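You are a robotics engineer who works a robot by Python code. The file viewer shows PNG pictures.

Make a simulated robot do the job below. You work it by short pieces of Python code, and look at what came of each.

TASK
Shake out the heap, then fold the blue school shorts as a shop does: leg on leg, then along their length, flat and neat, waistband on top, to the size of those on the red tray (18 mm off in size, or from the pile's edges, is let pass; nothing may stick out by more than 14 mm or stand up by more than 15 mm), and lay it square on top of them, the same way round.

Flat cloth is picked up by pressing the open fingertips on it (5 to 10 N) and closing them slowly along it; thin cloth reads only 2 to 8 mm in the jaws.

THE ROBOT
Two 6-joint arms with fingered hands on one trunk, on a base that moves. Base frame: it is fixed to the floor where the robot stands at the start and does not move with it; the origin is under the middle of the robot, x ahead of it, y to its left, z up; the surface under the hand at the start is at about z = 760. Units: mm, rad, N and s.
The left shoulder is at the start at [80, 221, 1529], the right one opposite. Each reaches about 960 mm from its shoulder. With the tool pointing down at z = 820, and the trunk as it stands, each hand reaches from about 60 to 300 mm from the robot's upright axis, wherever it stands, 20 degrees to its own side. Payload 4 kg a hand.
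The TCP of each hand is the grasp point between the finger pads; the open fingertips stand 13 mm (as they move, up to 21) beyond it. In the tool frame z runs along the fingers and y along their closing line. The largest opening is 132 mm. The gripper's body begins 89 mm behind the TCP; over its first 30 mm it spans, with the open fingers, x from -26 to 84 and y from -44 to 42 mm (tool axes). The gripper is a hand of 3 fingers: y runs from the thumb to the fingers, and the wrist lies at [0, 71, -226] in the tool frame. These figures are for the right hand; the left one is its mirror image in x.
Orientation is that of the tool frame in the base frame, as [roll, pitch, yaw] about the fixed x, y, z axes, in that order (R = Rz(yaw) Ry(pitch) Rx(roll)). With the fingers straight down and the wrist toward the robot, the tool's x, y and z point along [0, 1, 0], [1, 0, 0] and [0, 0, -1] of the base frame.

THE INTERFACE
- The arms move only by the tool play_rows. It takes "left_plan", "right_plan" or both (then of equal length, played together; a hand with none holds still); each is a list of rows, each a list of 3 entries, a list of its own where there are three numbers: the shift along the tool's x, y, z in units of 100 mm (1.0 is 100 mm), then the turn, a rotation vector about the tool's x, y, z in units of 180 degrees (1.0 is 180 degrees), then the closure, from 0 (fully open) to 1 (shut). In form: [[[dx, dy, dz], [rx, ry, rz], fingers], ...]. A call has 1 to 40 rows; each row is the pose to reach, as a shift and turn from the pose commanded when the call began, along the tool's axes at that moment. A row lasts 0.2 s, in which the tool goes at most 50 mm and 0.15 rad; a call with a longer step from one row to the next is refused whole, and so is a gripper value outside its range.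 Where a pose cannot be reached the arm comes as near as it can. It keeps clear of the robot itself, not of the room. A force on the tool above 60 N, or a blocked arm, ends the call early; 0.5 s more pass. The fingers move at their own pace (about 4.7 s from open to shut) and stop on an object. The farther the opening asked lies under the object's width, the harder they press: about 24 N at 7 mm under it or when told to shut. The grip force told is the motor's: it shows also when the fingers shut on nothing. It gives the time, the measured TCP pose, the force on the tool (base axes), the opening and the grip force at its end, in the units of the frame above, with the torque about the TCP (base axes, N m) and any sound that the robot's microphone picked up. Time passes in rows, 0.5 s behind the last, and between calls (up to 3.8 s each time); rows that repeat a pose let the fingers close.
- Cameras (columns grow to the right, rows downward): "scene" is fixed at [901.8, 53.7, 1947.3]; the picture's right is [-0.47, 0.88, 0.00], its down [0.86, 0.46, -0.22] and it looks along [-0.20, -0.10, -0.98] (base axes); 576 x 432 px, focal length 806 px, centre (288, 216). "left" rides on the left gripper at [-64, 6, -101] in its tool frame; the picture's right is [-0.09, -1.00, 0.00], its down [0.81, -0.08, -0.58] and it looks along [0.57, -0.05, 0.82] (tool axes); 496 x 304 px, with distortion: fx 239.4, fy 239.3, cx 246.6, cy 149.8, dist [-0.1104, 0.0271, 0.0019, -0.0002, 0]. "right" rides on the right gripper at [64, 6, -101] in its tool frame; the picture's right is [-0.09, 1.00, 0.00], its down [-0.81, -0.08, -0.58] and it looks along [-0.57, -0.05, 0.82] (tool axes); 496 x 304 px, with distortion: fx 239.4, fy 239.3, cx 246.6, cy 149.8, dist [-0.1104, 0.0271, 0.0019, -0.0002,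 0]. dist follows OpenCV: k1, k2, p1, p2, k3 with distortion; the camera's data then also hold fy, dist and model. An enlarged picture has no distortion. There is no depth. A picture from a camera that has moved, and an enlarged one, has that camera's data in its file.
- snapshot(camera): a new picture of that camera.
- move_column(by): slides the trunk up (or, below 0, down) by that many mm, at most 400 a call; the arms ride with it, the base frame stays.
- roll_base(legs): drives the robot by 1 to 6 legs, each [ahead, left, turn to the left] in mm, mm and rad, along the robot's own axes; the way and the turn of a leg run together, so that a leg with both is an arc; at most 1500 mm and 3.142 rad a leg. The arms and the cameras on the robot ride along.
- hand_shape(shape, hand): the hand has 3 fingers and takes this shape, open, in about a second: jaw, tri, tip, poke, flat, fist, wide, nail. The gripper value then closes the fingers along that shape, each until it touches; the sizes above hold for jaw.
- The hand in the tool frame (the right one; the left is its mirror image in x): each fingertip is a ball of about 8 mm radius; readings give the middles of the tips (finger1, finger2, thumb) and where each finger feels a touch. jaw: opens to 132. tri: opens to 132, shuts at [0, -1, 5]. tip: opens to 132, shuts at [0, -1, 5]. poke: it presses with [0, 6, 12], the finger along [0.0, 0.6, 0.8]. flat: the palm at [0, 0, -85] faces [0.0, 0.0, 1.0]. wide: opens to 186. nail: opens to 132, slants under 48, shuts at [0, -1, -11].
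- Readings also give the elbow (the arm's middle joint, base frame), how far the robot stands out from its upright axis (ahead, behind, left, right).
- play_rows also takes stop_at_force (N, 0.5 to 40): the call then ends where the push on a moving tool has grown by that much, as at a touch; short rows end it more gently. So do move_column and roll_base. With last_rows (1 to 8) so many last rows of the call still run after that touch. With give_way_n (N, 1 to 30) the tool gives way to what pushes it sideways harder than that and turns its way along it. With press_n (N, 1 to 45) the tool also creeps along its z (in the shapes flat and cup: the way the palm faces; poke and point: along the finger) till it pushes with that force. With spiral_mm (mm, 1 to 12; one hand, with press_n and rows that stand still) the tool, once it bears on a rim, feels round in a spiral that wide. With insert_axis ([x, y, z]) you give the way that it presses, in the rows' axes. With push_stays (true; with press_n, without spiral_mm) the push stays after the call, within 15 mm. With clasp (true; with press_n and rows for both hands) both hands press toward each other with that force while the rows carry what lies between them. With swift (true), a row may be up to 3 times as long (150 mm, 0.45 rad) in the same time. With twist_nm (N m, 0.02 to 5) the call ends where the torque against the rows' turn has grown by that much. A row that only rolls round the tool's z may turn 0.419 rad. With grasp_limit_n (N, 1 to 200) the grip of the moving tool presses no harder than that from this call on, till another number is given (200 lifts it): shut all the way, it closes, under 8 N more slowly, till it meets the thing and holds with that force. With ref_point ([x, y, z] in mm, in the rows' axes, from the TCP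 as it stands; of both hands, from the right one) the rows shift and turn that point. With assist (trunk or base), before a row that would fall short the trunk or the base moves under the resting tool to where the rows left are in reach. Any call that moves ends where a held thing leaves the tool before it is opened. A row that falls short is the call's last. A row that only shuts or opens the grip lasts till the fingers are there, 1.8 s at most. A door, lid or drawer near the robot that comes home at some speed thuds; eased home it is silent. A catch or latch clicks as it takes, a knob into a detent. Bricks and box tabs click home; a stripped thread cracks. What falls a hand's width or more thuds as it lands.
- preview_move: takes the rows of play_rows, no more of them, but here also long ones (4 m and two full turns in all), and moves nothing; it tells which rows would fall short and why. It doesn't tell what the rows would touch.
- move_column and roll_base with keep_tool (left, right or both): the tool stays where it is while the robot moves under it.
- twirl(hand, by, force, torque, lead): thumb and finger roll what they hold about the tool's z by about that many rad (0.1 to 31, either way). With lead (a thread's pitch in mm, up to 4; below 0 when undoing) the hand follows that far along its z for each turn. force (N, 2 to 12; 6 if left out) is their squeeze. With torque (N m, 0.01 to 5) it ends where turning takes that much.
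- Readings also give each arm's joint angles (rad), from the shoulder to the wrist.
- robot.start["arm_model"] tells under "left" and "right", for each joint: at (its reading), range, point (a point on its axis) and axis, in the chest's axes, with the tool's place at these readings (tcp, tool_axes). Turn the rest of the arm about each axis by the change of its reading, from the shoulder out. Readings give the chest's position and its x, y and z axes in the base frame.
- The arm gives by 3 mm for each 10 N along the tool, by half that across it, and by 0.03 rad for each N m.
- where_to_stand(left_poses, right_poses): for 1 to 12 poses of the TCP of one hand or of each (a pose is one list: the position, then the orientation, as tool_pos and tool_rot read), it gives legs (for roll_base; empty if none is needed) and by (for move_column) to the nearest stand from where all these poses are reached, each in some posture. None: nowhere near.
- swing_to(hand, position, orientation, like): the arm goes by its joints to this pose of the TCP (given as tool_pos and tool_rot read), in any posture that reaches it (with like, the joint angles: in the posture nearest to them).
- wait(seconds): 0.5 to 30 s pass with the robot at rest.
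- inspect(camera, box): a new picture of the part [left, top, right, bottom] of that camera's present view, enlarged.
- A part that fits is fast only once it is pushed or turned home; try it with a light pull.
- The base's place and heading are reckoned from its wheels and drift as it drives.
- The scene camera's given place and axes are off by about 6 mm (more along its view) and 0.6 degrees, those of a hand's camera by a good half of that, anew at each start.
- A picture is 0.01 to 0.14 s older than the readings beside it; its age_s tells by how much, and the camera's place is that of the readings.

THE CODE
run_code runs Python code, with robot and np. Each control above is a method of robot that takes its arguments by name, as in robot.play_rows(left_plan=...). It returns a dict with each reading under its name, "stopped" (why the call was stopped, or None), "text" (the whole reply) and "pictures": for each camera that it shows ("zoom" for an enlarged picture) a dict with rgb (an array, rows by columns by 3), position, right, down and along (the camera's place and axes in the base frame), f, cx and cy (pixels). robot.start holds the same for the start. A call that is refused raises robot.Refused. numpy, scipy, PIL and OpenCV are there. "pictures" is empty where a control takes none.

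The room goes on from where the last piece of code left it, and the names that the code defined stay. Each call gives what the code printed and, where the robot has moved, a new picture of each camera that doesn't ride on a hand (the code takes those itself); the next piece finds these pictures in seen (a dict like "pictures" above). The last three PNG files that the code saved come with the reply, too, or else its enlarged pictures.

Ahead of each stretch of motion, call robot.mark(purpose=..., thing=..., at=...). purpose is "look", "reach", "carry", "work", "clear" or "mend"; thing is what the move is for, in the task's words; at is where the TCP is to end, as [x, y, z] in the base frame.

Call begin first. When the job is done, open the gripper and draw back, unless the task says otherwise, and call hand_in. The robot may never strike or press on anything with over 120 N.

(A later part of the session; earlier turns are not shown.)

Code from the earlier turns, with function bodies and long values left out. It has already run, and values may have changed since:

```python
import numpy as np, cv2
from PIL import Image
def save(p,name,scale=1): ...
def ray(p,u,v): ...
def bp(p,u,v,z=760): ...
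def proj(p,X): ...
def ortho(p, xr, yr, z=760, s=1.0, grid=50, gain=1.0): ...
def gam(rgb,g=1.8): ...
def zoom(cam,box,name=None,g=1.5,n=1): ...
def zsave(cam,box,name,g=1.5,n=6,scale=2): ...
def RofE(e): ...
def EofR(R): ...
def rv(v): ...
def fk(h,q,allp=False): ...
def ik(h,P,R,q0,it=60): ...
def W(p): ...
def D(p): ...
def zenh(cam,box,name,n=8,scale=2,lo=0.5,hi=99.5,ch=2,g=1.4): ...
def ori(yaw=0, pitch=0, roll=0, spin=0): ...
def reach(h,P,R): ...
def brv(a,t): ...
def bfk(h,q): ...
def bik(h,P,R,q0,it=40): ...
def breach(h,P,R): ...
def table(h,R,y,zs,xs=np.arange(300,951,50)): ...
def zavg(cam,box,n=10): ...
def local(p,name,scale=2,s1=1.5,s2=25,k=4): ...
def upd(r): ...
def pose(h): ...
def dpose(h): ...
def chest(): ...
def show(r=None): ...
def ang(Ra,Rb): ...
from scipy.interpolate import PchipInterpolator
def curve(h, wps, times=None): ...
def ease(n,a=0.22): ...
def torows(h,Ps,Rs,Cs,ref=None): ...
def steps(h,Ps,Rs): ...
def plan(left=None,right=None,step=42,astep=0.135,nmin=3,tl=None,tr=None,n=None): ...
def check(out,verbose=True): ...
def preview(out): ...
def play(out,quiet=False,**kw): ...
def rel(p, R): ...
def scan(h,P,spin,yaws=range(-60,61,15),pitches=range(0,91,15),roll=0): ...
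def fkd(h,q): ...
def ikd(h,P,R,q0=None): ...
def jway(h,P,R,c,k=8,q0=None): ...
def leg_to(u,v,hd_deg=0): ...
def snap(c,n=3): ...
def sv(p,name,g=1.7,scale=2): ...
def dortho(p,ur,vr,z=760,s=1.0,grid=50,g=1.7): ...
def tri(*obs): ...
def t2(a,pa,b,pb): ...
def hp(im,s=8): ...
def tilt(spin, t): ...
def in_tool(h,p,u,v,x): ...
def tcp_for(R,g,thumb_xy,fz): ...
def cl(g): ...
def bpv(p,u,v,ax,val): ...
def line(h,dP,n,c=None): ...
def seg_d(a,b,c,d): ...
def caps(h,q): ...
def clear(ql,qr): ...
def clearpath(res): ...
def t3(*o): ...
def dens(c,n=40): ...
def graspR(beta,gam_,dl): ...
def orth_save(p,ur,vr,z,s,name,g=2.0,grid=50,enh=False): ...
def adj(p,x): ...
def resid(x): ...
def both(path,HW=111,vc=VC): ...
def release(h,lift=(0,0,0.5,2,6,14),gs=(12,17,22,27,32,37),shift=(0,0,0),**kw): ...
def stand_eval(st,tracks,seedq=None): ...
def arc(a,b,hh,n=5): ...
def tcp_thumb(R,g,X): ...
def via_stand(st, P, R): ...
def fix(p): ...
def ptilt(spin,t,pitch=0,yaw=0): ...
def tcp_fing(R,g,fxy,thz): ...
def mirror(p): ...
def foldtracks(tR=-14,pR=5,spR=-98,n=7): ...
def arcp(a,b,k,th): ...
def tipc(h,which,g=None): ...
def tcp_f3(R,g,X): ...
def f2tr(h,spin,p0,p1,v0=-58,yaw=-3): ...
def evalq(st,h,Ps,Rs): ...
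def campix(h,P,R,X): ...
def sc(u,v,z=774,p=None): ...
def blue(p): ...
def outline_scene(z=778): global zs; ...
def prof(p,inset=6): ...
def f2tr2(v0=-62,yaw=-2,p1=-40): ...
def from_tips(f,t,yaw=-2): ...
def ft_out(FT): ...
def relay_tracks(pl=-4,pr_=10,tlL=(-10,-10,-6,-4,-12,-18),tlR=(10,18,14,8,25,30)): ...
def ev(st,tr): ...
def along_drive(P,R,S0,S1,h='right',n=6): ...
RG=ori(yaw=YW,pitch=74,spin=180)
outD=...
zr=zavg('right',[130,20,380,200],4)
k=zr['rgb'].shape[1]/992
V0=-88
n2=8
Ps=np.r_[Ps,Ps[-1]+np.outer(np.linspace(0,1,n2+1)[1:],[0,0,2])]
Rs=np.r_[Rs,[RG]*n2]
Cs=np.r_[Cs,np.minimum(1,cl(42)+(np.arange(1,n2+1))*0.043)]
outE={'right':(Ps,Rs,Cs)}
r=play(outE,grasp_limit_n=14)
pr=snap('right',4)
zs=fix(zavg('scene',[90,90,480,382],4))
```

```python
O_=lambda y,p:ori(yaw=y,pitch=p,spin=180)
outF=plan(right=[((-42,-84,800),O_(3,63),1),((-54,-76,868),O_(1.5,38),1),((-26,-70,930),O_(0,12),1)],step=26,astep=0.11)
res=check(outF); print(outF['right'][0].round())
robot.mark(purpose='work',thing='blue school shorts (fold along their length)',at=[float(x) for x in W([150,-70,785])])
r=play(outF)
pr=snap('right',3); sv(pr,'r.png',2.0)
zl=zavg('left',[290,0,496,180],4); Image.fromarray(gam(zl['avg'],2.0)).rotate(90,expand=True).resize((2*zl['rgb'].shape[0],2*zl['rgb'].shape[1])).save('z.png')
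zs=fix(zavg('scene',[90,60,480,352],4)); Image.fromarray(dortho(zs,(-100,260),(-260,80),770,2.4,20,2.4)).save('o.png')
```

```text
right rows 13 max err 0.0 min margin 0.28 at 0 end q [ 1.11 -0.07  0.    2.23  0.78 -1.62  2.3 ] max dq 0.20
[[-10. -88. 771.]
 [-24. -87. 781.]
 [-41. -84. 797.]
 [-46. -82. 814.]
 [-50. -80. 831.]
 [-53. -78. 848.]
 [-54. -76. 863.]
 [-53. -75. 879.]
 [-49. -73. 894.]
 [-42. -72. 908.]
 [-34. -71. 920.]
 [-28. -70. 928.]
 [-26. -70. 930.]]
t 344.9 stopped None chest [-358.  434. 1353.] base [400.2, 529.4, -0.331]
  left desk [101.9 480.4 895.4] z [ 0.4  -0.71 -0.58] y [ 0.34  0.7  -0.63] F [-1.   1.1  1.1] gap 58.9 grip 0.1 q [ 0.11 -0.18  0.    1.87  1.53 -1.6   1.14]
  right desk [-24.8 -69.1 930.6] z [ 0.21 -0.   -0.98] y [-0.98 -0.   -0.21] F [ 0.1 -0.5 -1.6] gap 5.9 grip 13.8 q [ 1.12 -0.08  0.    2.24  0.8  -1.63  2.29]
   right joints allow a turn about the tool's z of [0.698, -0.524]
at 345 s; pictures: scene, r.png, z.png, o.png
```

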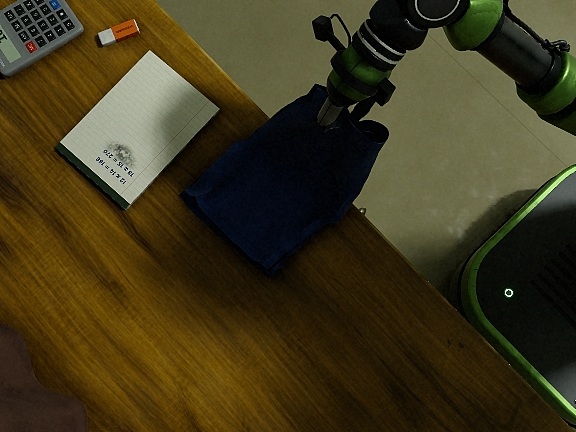

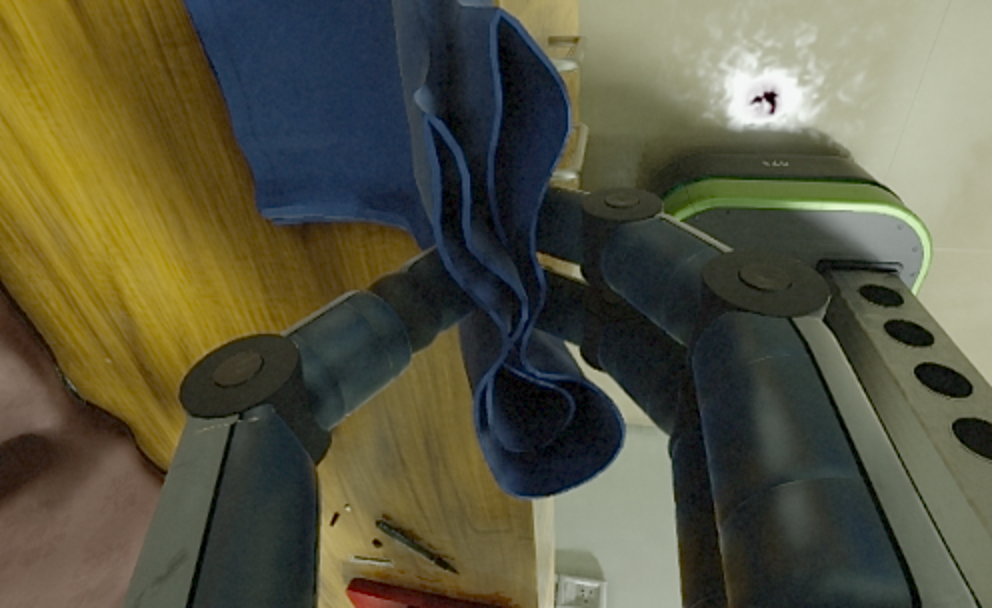

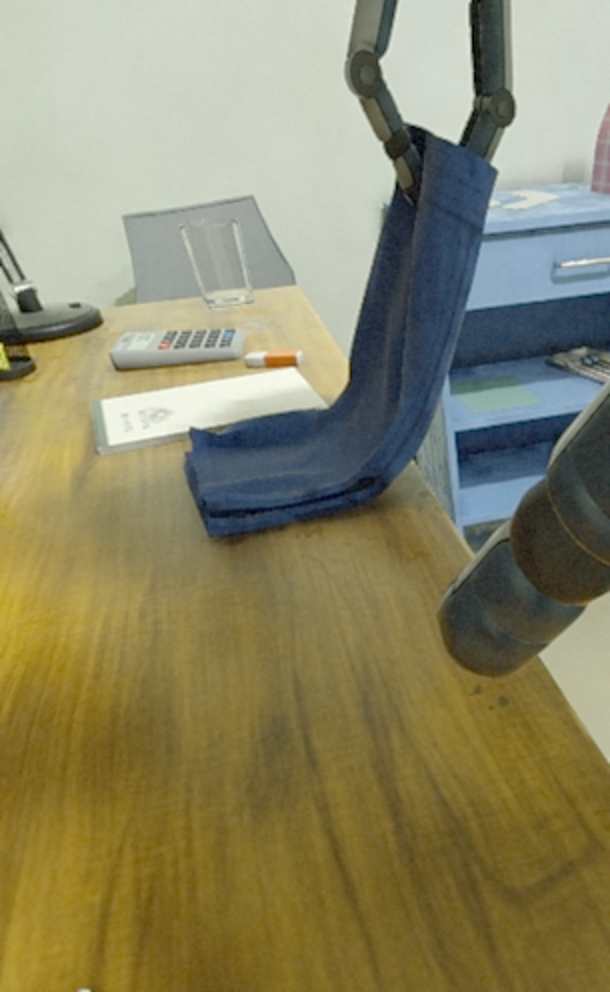

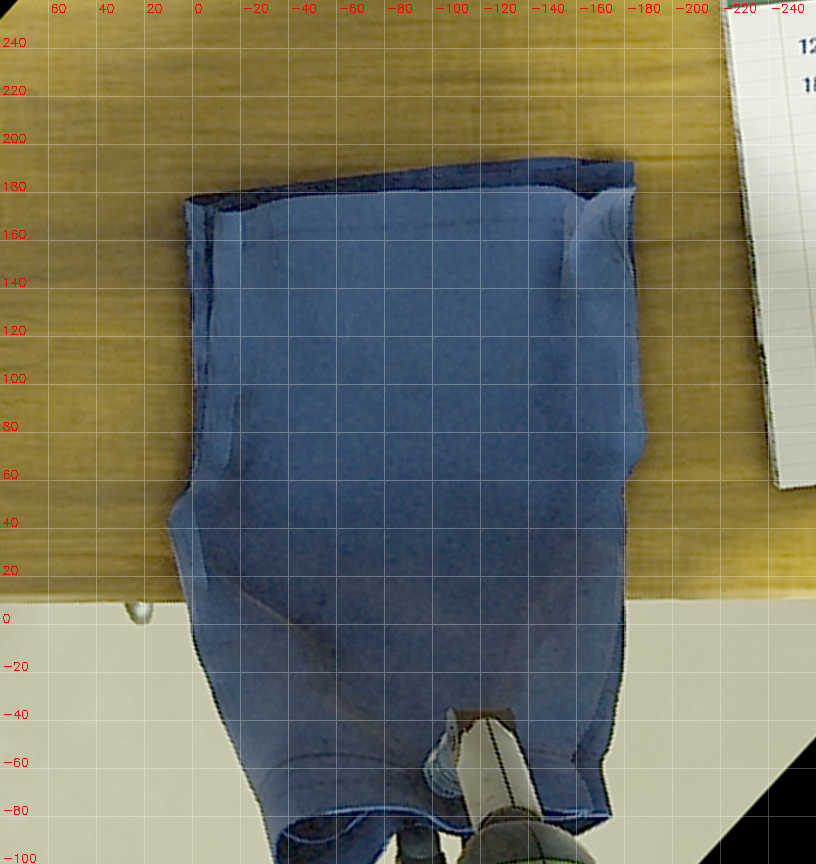

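```python
for hz in (1353,1413):
  print(hz)
  for P in [(-95,-52,932),(-60,-52,935),(-20,-50,932),(20,-50,925),(60,-48,908),(90,-48,885),(115,-47,858),(135,-46,825),(148,-46,788)]:
    ps=np.arange(30,-71,-5); q,m=evalq((-358,434,0,hz),'right',[P]*len(ps),[O_(2,p) for p in ps])
    ok=ps[(m>0.08)&(q[:,1]>-0.42)]; print('  ',P,(ok.max(),ok.min()) if len(ok) else None)
```

```text
1353
   (-95, -52, 932) (np.int64(30), np.int64(-5))
   (-60, -52, 935) (np.int64(30), np.int64(-10))
   (-20, -50, 932) (np.int64(30), np.int64(-15))
   (20, -50, 925) (np.int64(30), np.int64(-20))
   (60, -48, 908) (np.int64(30), np.int64(-30))
   (90, -48, 885) (np.int64(30), np.int64(-45))
   (115, -47, 858) (np.int64(30), np.int64(-65))
   (135, -46, 825) (np.int64(30), np.int64(-55))
   (148, -46, 788) (np.int64(30), np.int64(-50))
1413
   (-95, -52, 932) (np.int64(30), np.int64(-25))
   (-60, -52, 935) (np.int64(30), np.int64(-30))
   (-20, -50, 932) (np.int64(30), np.int64(-30))
   (20, -50, 925) (np.int64(30), np.int64(-40))
   (60, -48, 908) (np.int64(30), np.int64(-70))
   (90, -48, 885) (np.int64(30), np.int64(-65))
   (115, -47, 858) (np.int64(30), np.int64(-55))
   (135, -46, 825) (np.int64(30), np.int64(-50))
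   (148, -46, 788) (np.int64(30), np.int64(-40))
at 345 s; pictures: none, as the robot has not moved
```

```python
outG=plan(right=[((-88,-55,930),O_(0,13),1),((-45,-52,928),O_(1,-6),1),((5,-50,917),O_(2,-19),1),((52,-48,897),O_(2,-30),1)],step=22,astep=0.09,tr=[0.34,0.58,0.79,1])
res=check(outG); print(outG['right'][0].round())
def look(ur=(-100,260)):
    global pr,zl,zs
    pr=snap('right',3); sv(pr,'r.png',2.0)
    zl=zavg('left',[310,40,450,190],4); Image.fromarray(gam(zl['avg'],2.0)).rotate(90,expand=True).resize((3*zl['rgb'].shape[0],3*zl['rgb'].shape[1])).save('z.png')
    zs=fix(zavg('scene',[110,70,470,340],4)); Image.fromarray(dortho(zs,ur,(-260,80),770,2.4,20,2.4)).save('o.png')
r=play(outG); look()
```

```text
right rows 20 max err 0.0 min margin 0.10 at 15 end q [ 0.59  0.29  0.    1.75  0.11 -1.9   2.56] max dq 0.11
[[-28. -69. 931.]
 [-36. -67. 931.]
 [-48. -65. 931.]
 [-62. -63. 931.]
 [-75. -60. 930.]
 [-83. -58. 930.]
 [-88. -56. 930.]
 [-87. -54. 930.]
 [-78. -54. 930.]
 [-63. -53. 929.]
 [-48. -52. 928.]
 [-34. -52. 927.]
 [-19. -51. 923.]
 [ -3. -50. 919.]
 [ 12. -50. 915.]
 [ 26. -49. 909.]
 [ 38. -49. 904.]
 [ 46. -48. 900.]
 [ 50. -48. 898.]
 [ 52. -48. 897.]]
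t 349.3 stopped None chest [-357.  434. 1353.] base [400.1, 529.4, -0.331]
  left desk [101.9 480.3 895.3] z [ 0.4  -0.71 -0.58] y [ 0.34  0.7  -0.63] F [-1.   0.9  1.1] gap 58.9 grip 0.0 q [ 0.11 -0.18  0.    1.87  1.54 -1.6   1.14]
  right desk [ 51.5 -48.  896. ] z [-0.5  -0.01 -0.87] y [-0.87 -0.03  0.5 ] F [-1.  -1.8  0.1] gap 6.2 grip 13.5 q [ 0.6   0.28  0.    1.77  0.11 -1.91  2.56]
   right joints allow a turn about the tool's z of [0.524, -0.175]
at 349 s; pictures: scene, r.png, z.png, o.png
```

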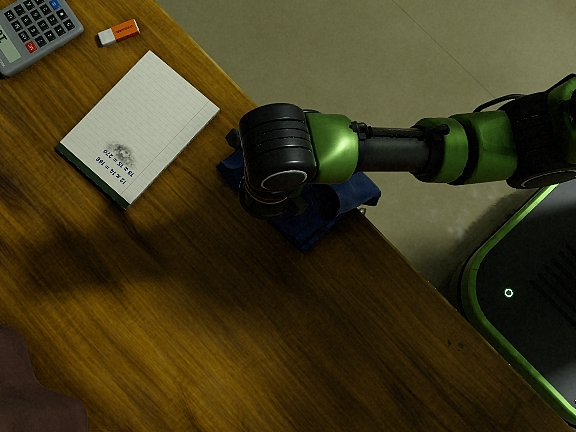

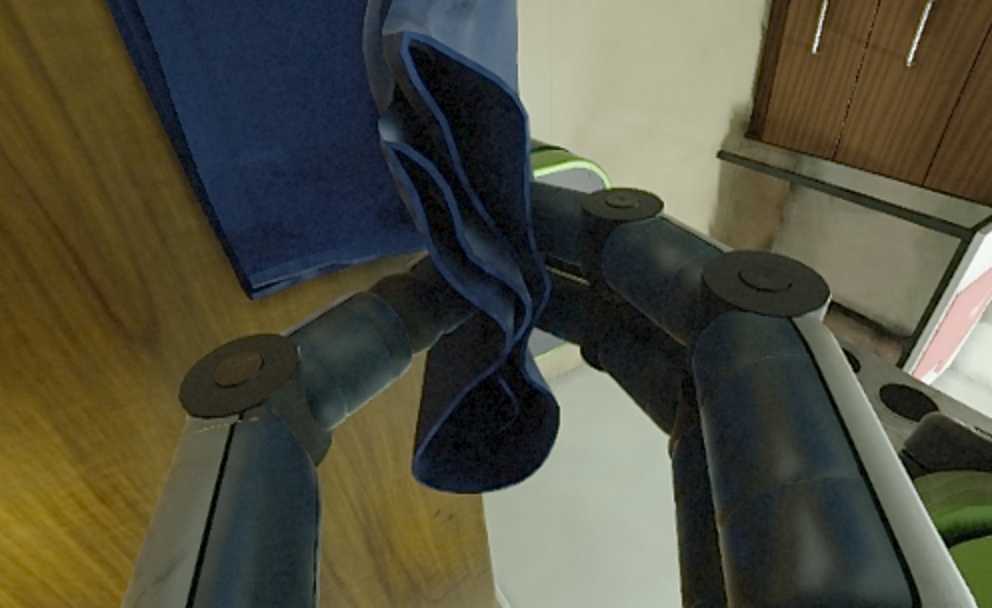

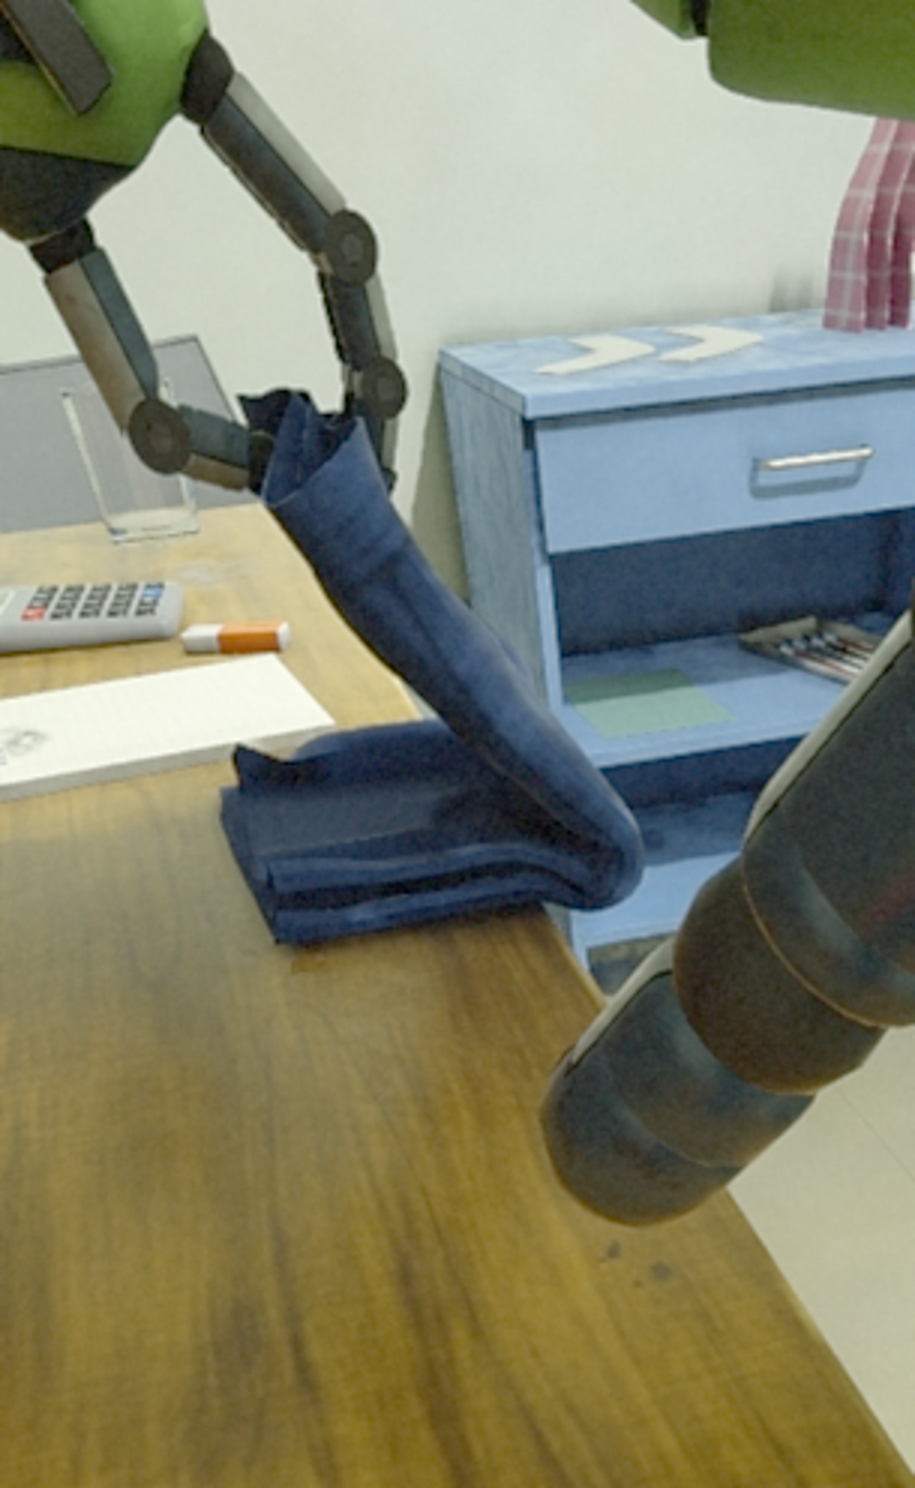

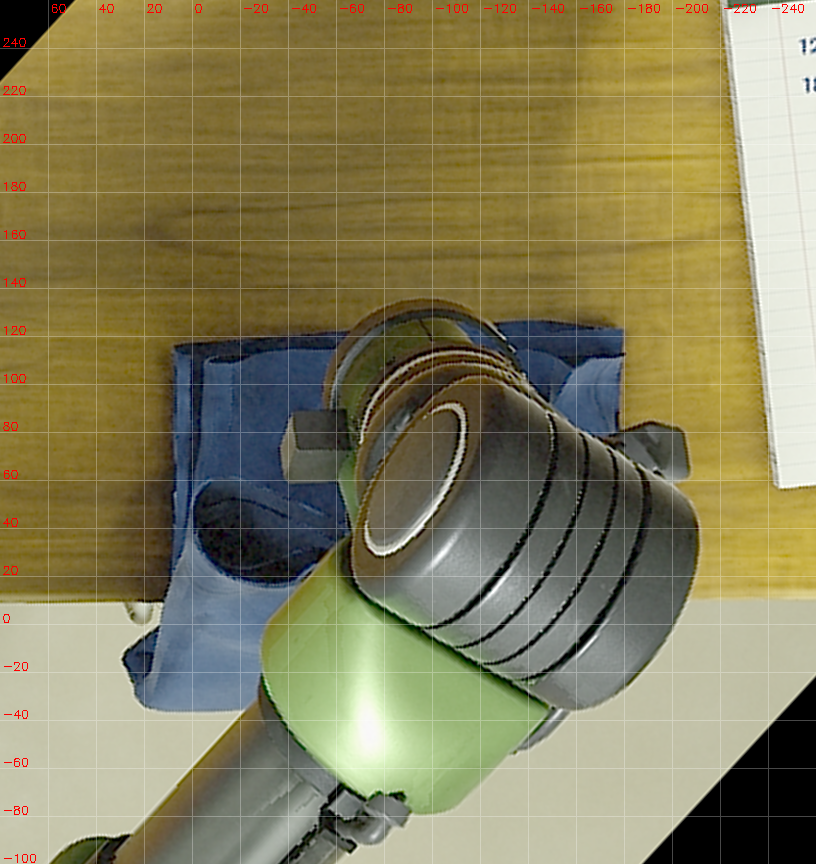

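```python
outH=plan(right=[((92,-47,873),O_(2.5,-38),1),((128,-46,835),O_(3,-42),1),((150,-46,790),O_(3,-42),1)],step=22,astep=0.09)
res=check(outH); print(outH['right'][0].round())
r=play(outH); look()
```

```text
right rows 9 max err 0.0 min margin 0.11 at 0 end q [ 0.45  0.63  0.    0.86 -0.02 -1.52  2.64] max dq 0.14
[[ 57. -48. 894.]
 [ 71. -48. 887.]
 [ 89. -47. 876.]
 [105. -47. 862.]
 [120. -46. 846.]
 [132. -46. 829.]
 [142. -46. 810.]
 [148. -46. 795.]
 [150. -46. 790.]]
t 351.7 stopped None chest [-356.  434. 1353.] base [400.1, 529.4, -0.331]
  left desk [101.9 480.3 895.3] z [ 0.4  -0.71 -0.58] y [ 0.34  0.7  -0.63] F [-1.   0.9  1.2] gap 58.9 grip 0.1 q [ 0.11 -0.18  0.    1.87  1.54 -1.6   1.14]
  right desk [149.5 -45.9 790.2] z [-0.67 -0.04 -0.74] y [-0.74 -0.04  0.67] F [-1.1 -2.2  0.4] gap 6.2 grip 14.0 q [ 0.45  0.61  0.    0.9  -0.02 -1.54  2.64]
   right joints allow a turn about the tool's z of [0.349, -0.698]
at 352 s; pictures: scene, r.png, z.png, o.png
```

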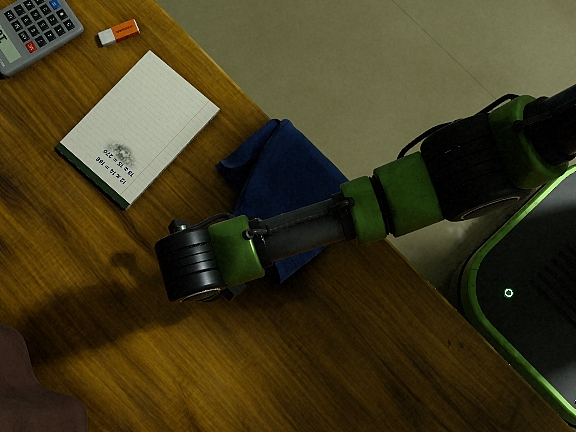

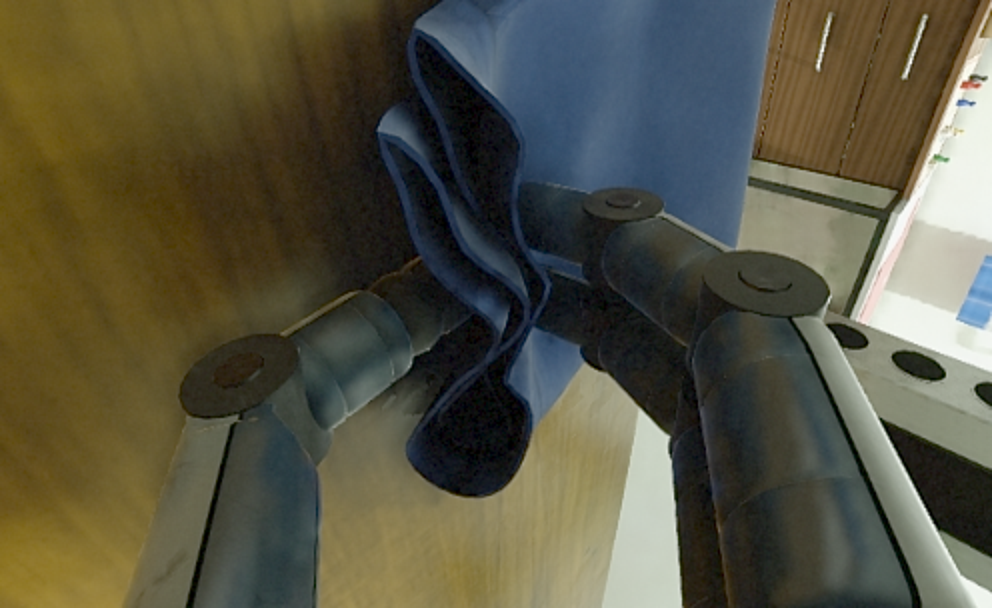

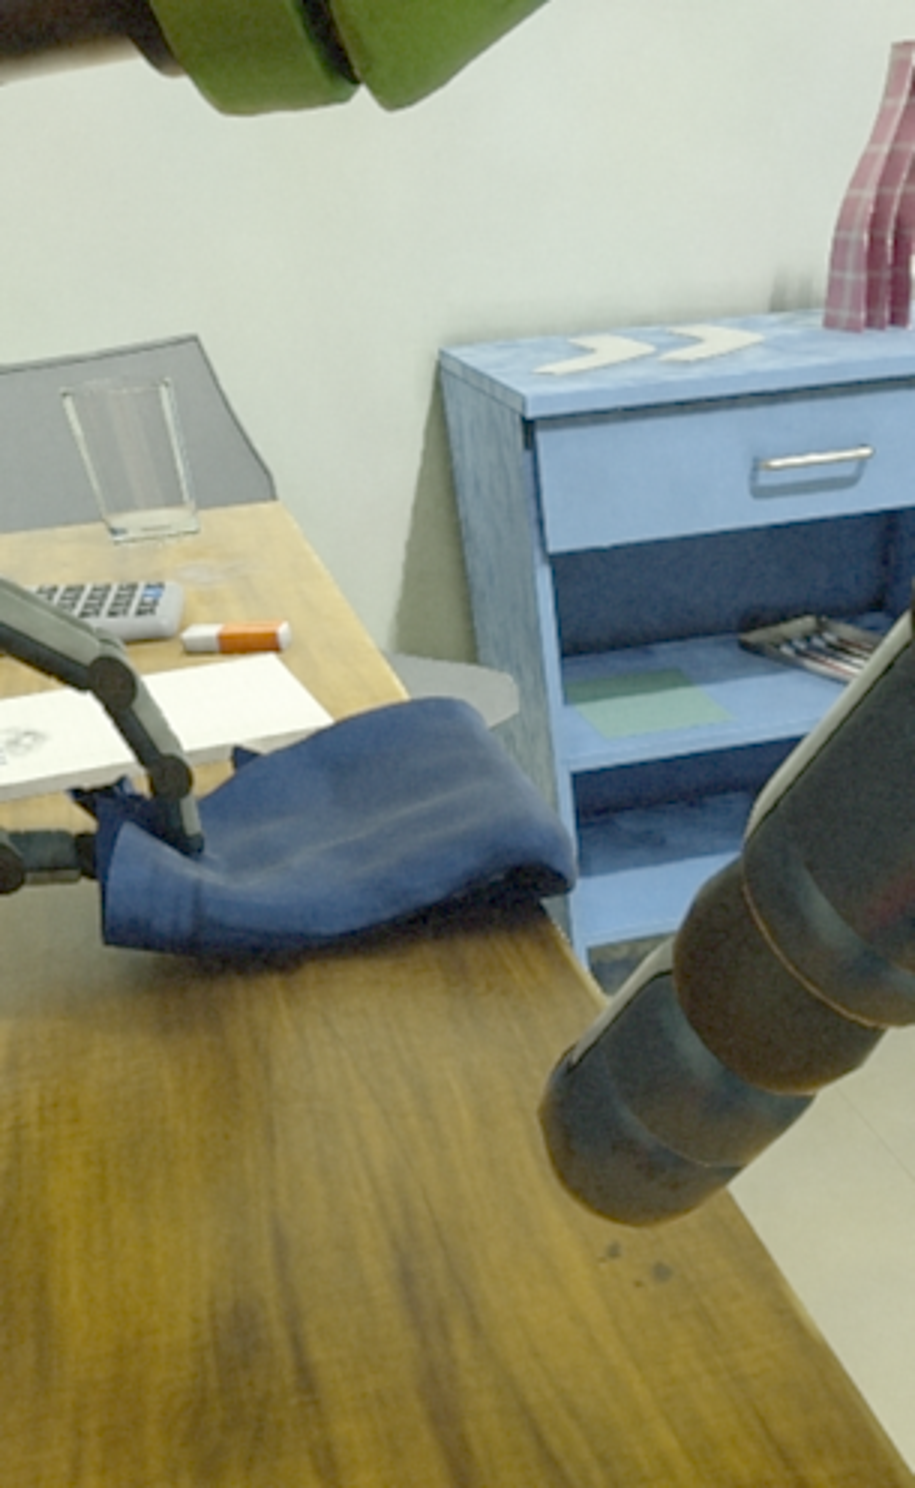

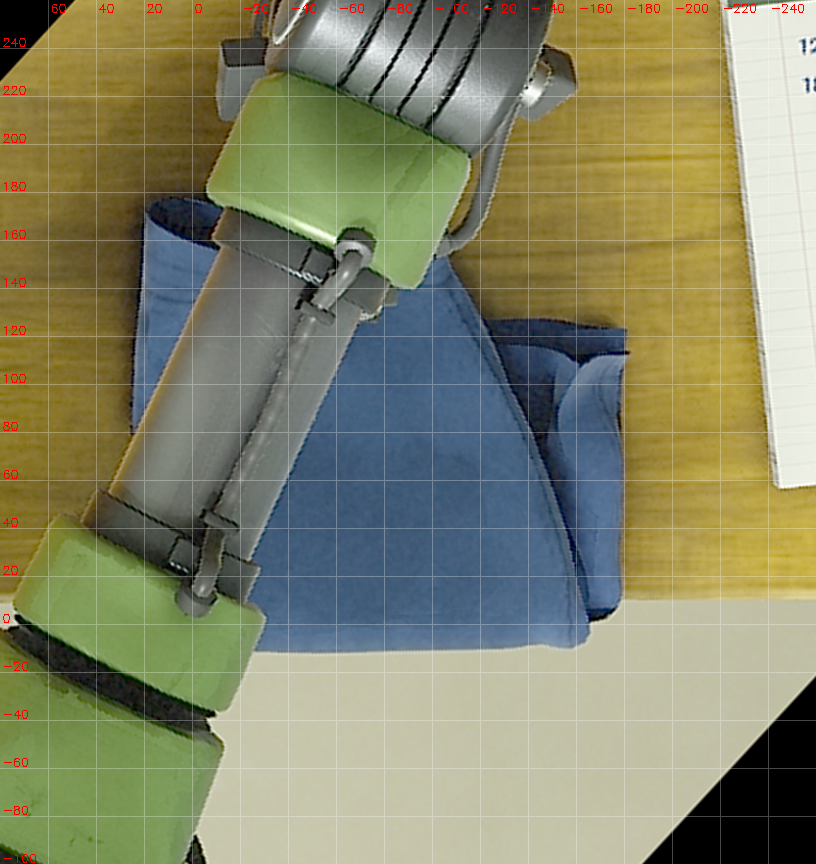

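```python
vv=-47
T0=np.array([155.5,vv,773.])
fp=PchipInterpolator([0,0.45,0.75,1],np.array([[136,vv,791],[119,vv,802],[101,vv,794],[97,vv,776.]]))
FT=[(fp(s),T0) for s in np.linspace(0,1,11)[1:]]
FT=[(np.array([138.5,vv,789.]),T0+[0,0,1])]+FT
FT+=[(fp(1.),T0+np.array([52,0,1])*s) for s in np.linspace(0,1,11)[1:]]
x=[from_tips(np.array(f,float),t,yaw=3) for f,t in FT]
outI={'right':(np.array([a[0] for a in x]),np.array([a[1] for a in x]),np.array([cl(a[2]) for a in x]))}
for a in x: print(a[0].round(1),round(np.degrees(np.arctan2(a[1][0,2],-a[1][2,2]))),round(a[2],1))
res=check(outI); print(steps('right',*outI['right'][:2]))
```

```text
[150.  -46.4 785.2] -44 6.3
[147.5 -46.2 787.8] -47 15.4
[145.7 -46.2 789.5] -47 20.2
[143.6 -46.1 790.6] -45 24.5
[141.2 -46.  791.2] -41 28.4
[138.4 -45.8 791.3] -37 32.2
[134.4 -45.7 790.5] -31 37.0
[130.7 -45.5 788.9] -25 41.0
[128.8 -45.5 786.9] -19 42.3
[127.2 -45.5 783.5] -12 42.5
[126.1 -45.5 779.2] -4 42.2
[128.7 -45.3 779.3] -4 47.4
[131.3 -45.2 779.3] -3 52.6
[133.8 -45.1 779.4] -3 57.7
[136.4 -44.9 779.4] -3 62.9
[139.  -44.8 779.5] -2 68.1
[141.6 -44.7 779.5] -2 73.3
[144.2 -44.5 779.6] -2 78.5
[146.7 -44.4 779.6] -2 83.7
[149.3 -44.3 779.7] -2 88.9
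[151.9 -44.1 779.7] -2 94.1
right rows 21 max err 0.0 min margin 0.34 at 1 end q [ 0.62  0.19  0.    1.54  0.42 -1.2   2.43] max dq 0.16
(np.float64(5.088523556618655), np.float64(0.14915603172406855))
at 352 s; pictures: none, as the robot has not moved
```

```python
fp=PchipInterpolator([0,0.45,0.75,1],np.array([[135.5,vv,793],[118,vv,801],[101,vv,794],[97,vv,776.]]))
ss=np.linspace(0,1,13)[1:]
FT=[(np.array([138.3,vv,792.]),np.array([155.5,vv,777.]))]+[(fp(s),T0+[0,0,4*max(0,1-s/0.7)]) for s in ss]
FT+=[(fp(1.),T0+np.array([52,0,1])*s) for s in np.linspace(0,1,11)[1:]]
x=[from_tips(np.array(f,float),t,yaw=3) for f,t in FT]
outI={'right':(np.array([a[0] for a in x]),np.array([a[1] for a in x]),np.array([cl(a[2]) for a in x]))}
print([round(np.degrees(np.arctan2(a[1][0,2],-a[1][2,2]))) for a in x],steps('right',*outI['right'][:2]))
res=check(outI)
robot.mark(purpose='clear',thing='blue school shorts (let go of the waistband)',at=[float(x) for x in W(outI['right'][0][-1])])
r=play(outI); look(); print(r['right_touch'])
```

```text
[-44, -43, -43, -42, -40, -37, -35, -30, -26, -22, -17, -11, -4, -4, -3, -3, -3, -2, -2, -2, -2, -2, -2] (np.float64(3.8215853004532048), np.float64(0.1278535338337081))
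right rows 23 max err 0.0 min margin 0.35 at 0 end q [ 0.62  0.19  0.    1.54  0.42 -1.2   2.43] max dq 0.10
t 356.8 stopped None chest [-358.  434. 1353.] base [400.1, 529.4, -0.331]
  left desk [101.7 480.5 895.4] z [ 0.4  -0.71 -0.58] y [ 0.34  0.7  -0.63] F [-1.   0.9  1.1] gap 58.9 grip 0.0 q [ 0.11 -0.18  0.    1.87  1.54 -1.6   1.14]
  right desk [151.7 -43.8 780.2] z [-0.03  0.   -1.  ] y [-1.   -0.06  0.03] F [-0.   0.1  2.2] gap 97.9 grip 0.1 q [ 0.62  0.18  0.    1.55  0.43 -1.21  2.42]
   right joints allow a turn about the tool's z of [0.349, -1.396]
Traceback (most recent call last):
  File "code192", line 10, in <module>
    r=play(outI); look(); print(r['right_touch'])
                                ~^^^^^^^^^^^^^^^
KeyError: 'right_touch'
at 357 s; pictures: scene, r.png, z.png, o.png
```

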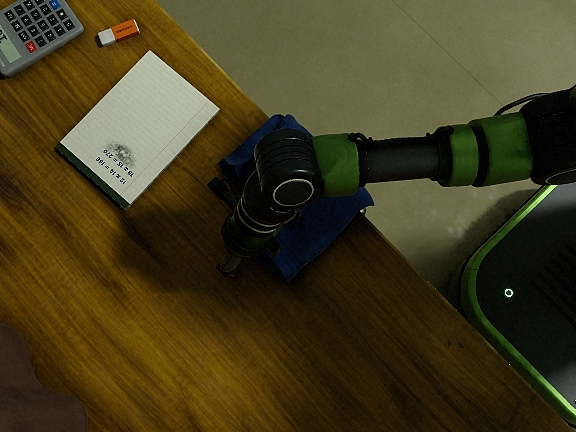

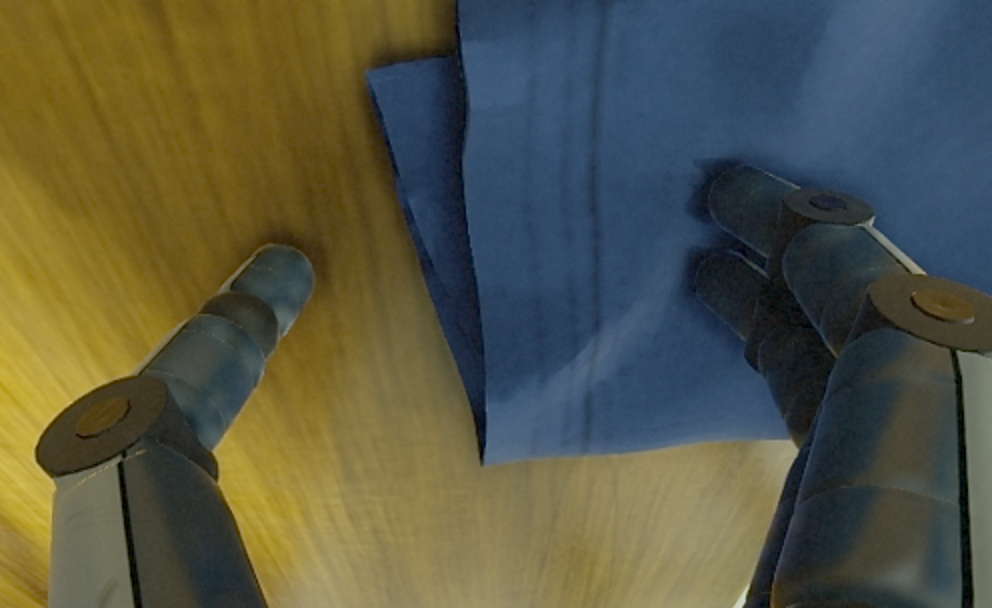

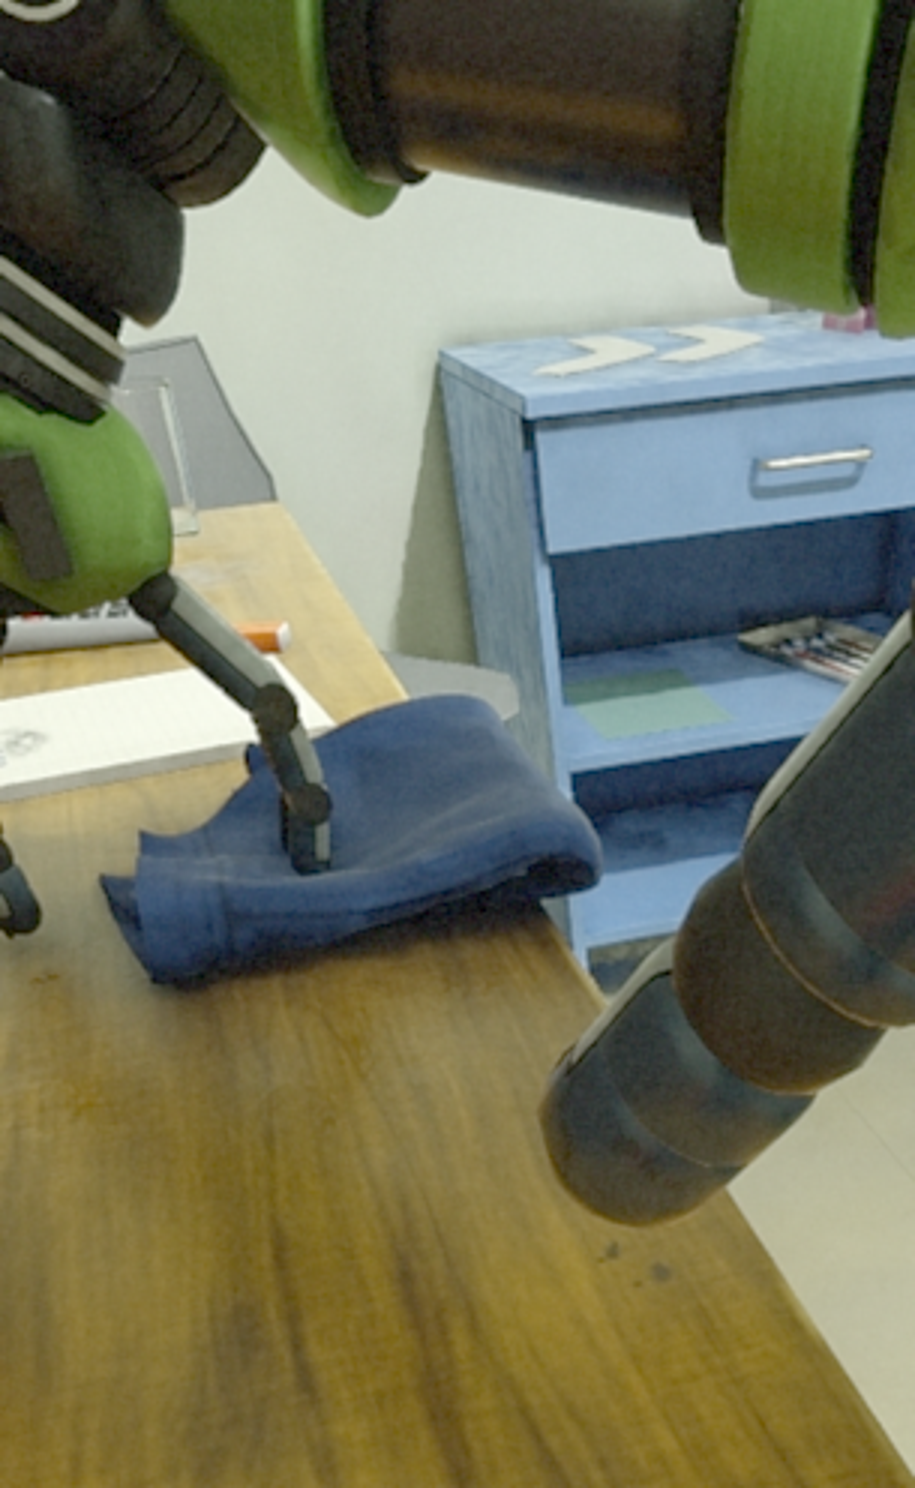

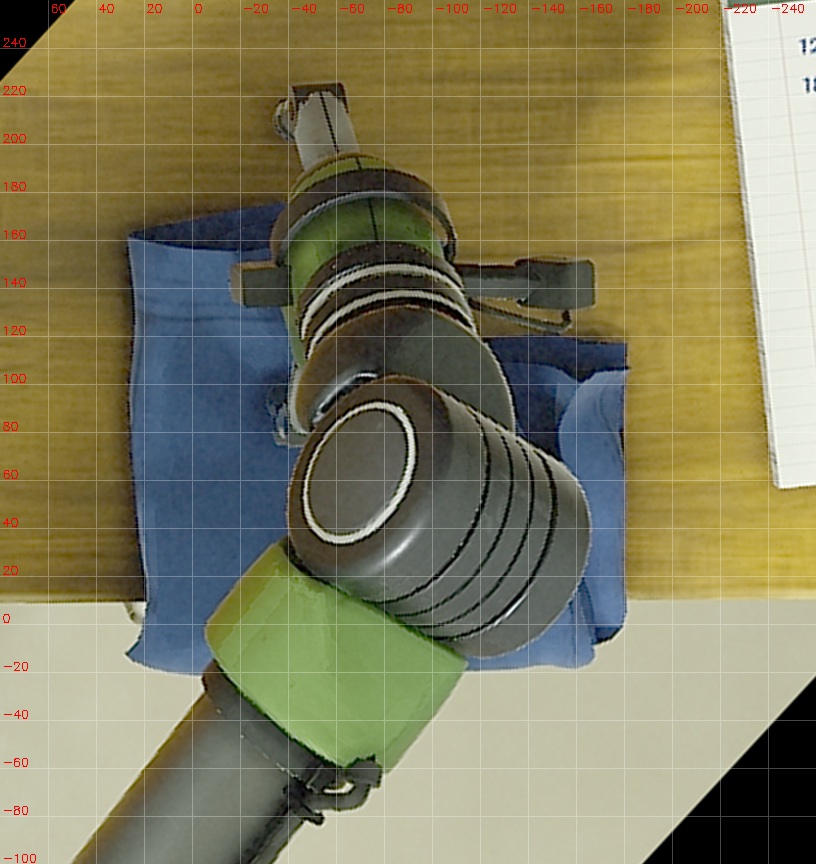

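```python
for nm,(x,y),zz in [('lowR',(367,70),768),('top mid',(462,100),780),('top',(468,150),780),('top2',(480,330),782),('L',(483,464),785),('low mid',(425,270),768)]:
    print(nm,D(bp(pr,x/2,y/2,zz)).round(1))
kz=1/3
def zpix(x,y): # rotated 3x picture -> zoom pixel (x2)
    H,Wd=zl['rgb'].shape[:2]; return (zl,(2*(Wd-1-y*kz),2*x*kz))
print('lowR',t3((pr,(367,70)),zpix(100,876)))
print('L top',t3((pr,(483,464)),zpix(140,880)), t3((pr,(483,464)),sc(161,27,770)))
Image.fromarray(dortho(pr,(60,230),(-130,50),775,5,10,2.0)).save('o.png')
print('topR on v=-100',bpv(zl,zpix(140,830)[1][0]/2,zpix(140,830)[1][1]/2,1,-100))
for x,y,v in [(450,695,-150),(410,698,-160),(560,810,-10),(540,830,5),(600,860,10),(575,897,20),(250,745,-180),(155,982,20)]:
    print((x,y),bpv(zl,zpix(x,y)[1][0]/2,zpix(x,y)[1][1]/2,1,v))
```

```text
lowR [177.8 -92.3 768. ]
top mid [156.9 -87.2 780. ]
top [156.4 -76.7 780. ]
top2 [156.2 -29.2 782. ]
L [158.   24.6 785. ]
low mid [170.7 -40.1 768. ]
lowR (array([178.8, -91.8, 764.2]), [0.1, 0.1])
L top (array([156.9,  10.5, 795.1]), [0.6, 0.6]) (array([160.1,  28.4, 781.9]), [2.0, 2.0])
topR on v=-100 [ 157.3 -100.   776.8]
(450, 695) [   6.9 -150.   796. ]
(410, 698) [  24.3 -160.   794.6]
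(560, 810) [ -8.4 -10.  787.5]
(540, 830) [  3.8   5.  786.7]
(600, 860) [-18.2  10.  773.5]
(575, 897) [ -4.2  20.  765.1]
(250, 745) [ 101.  -180.   780.1]
(155, 982) [162.3  20.  762.1]
at 357 s; pictures: o.png
```

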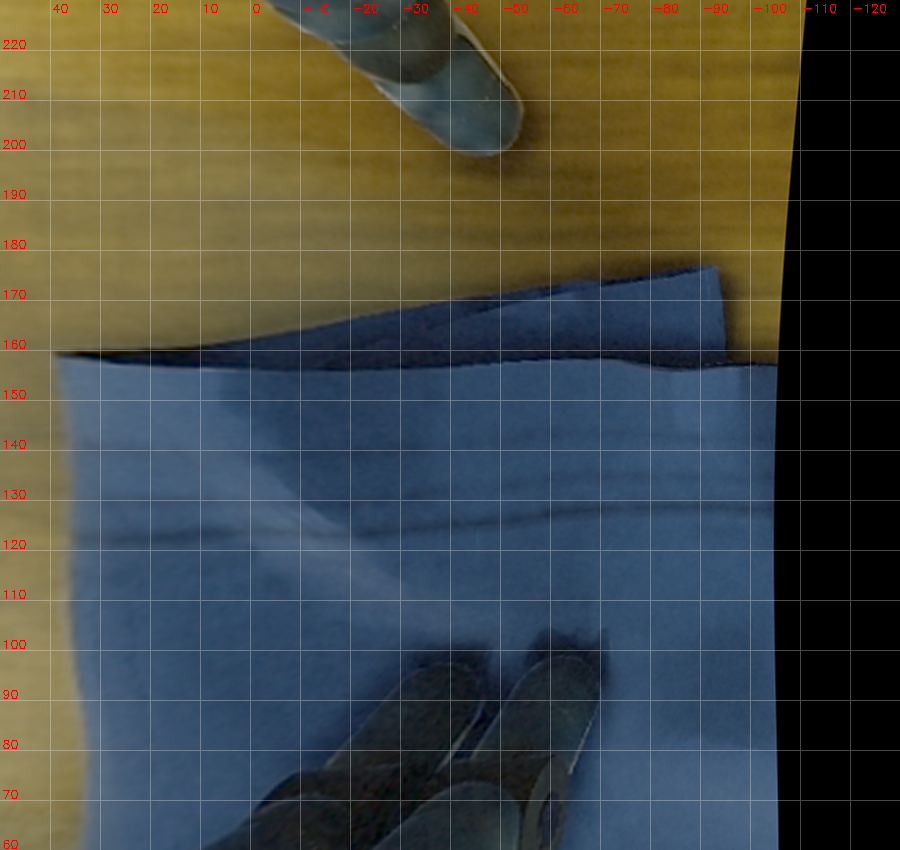

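```python
Rv=ori(yaw=0,pitch=0,roll=22,spin=180)
Pv=np.array([55,-165,835.])
print(campix('right',Pv,Rv,[(-19,-165,780),(20,-165,795),(179,-92,765),(157,-103,778),(110,-180,770)]).tolist(), evalq((-358,434,0,1353),'right',[Pv],[Rv]))
for roll,P in ((22,(55,-165,835)),(15,(50,-175,830)),(30,(40,-160,830)),(10,(45,-185,830))):
    R=ori(roll=roll,spin=180); print(roll,P,campix('right',np.array(P,float),R,[(-19,-165,780),(20,-165,795),(179,-92,765),(157,-103,778),(110,-180,770)]).tolist(), evalq((-358,434,0,1353),'right',[P],[R])[1], (P+R@[64,6,-101]).round())
```

```text
[[365.0, 54.0], [304.0, 77.0], [118.0, 133.0], [132.0, 135.0], [150.0, 43.0]] (array([[ 1.04725568,  0.42825743,  0.        ,  1.29747372,  0.77299469,
        -1.61005385,  2.31510529]]), array([0.39707615]))
22 (55, -165, 835) [[365.0, 54.0], [304.0, 77.0], [118.0, 133.0], [132.0, 135.0], [150.0, 43.0]] [0.39707615] [  49. -262.  905.]
15 (50, -175, 830) [[352.0, 82.0], [295.0, 103.0], [119.0, 157.0], [132.0, 159.0], [152.0, 73.0]] [0.44560063] [  44. -263.  911.]
30 (40, -160, 830) [[347.0, 45.0], [280.0, 72.0], [95.0, 121.0], [108.0, 125.0], [110.0, 34.0]] [0.33978086] [  34. -266.  885.]
10 (45, -185, 830) [[340.0, 102.0], [286.0, 121.0], [119.0, 173.0], [131.0, 175.0], [153.0, 93.0]] [0.47764372] [  39. -266.  918.]
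at 357 s; pictures: none, as the robot has not moved
```

```python
P,R=dpose('right'); Rv=ori(roll=20,spin=180); Pv=np.array([48,-170,834.])
outJ=plan(right=[(P+[0,-2,28],R,cl(94)),((112,-105,835),ori(yaw=2,roll=9,spin=180),cl(90)),(Pv,Rv,cl(84))],step=36,tr=[0.3,0.65,1])
res=check(outJ)
robot.mark(purpose='reach',thing='blue school shorts (fold, to press it)',at=[float(x) for x in W(Pv)])
r=play(outJ); look((-60,220))
```

```text
right rows 10 max err 0.0 min margin 0.40 at 9 end q [ 1.06  0.41  0.    1.33  0.76 -1.61  2.3 ] max dq 0.09
t 359.4 stopped None chest [-357.  433. 1353.] base [400.1, 529.4, -0.331]
  left desk [102.  480.2 895.3] z [ 0.4  -0.71 -0.58] y [ 0.34  0.7  -0.63] F [-1.1  0.9  1.1] gap 58.9 grip 0.0 q [ 0.11 -0.18  0.    1.87  1.54 -1.6   1.14]
  right desk [  47.5 -170.4  833. ] z [ 0.01  0.34 -0.94] y [-1.    0.   -0.01] F [-1. -2. -1.] gap 85.0 grip 0.1 q [ 1.07  0.4   0.    1.35  0.77 -1.61  2.29]
   right joints allow a turn about the tool's z of [0.698, -0.698]
at 359 s; pictures: scene, r.png, z.png, o.png
```

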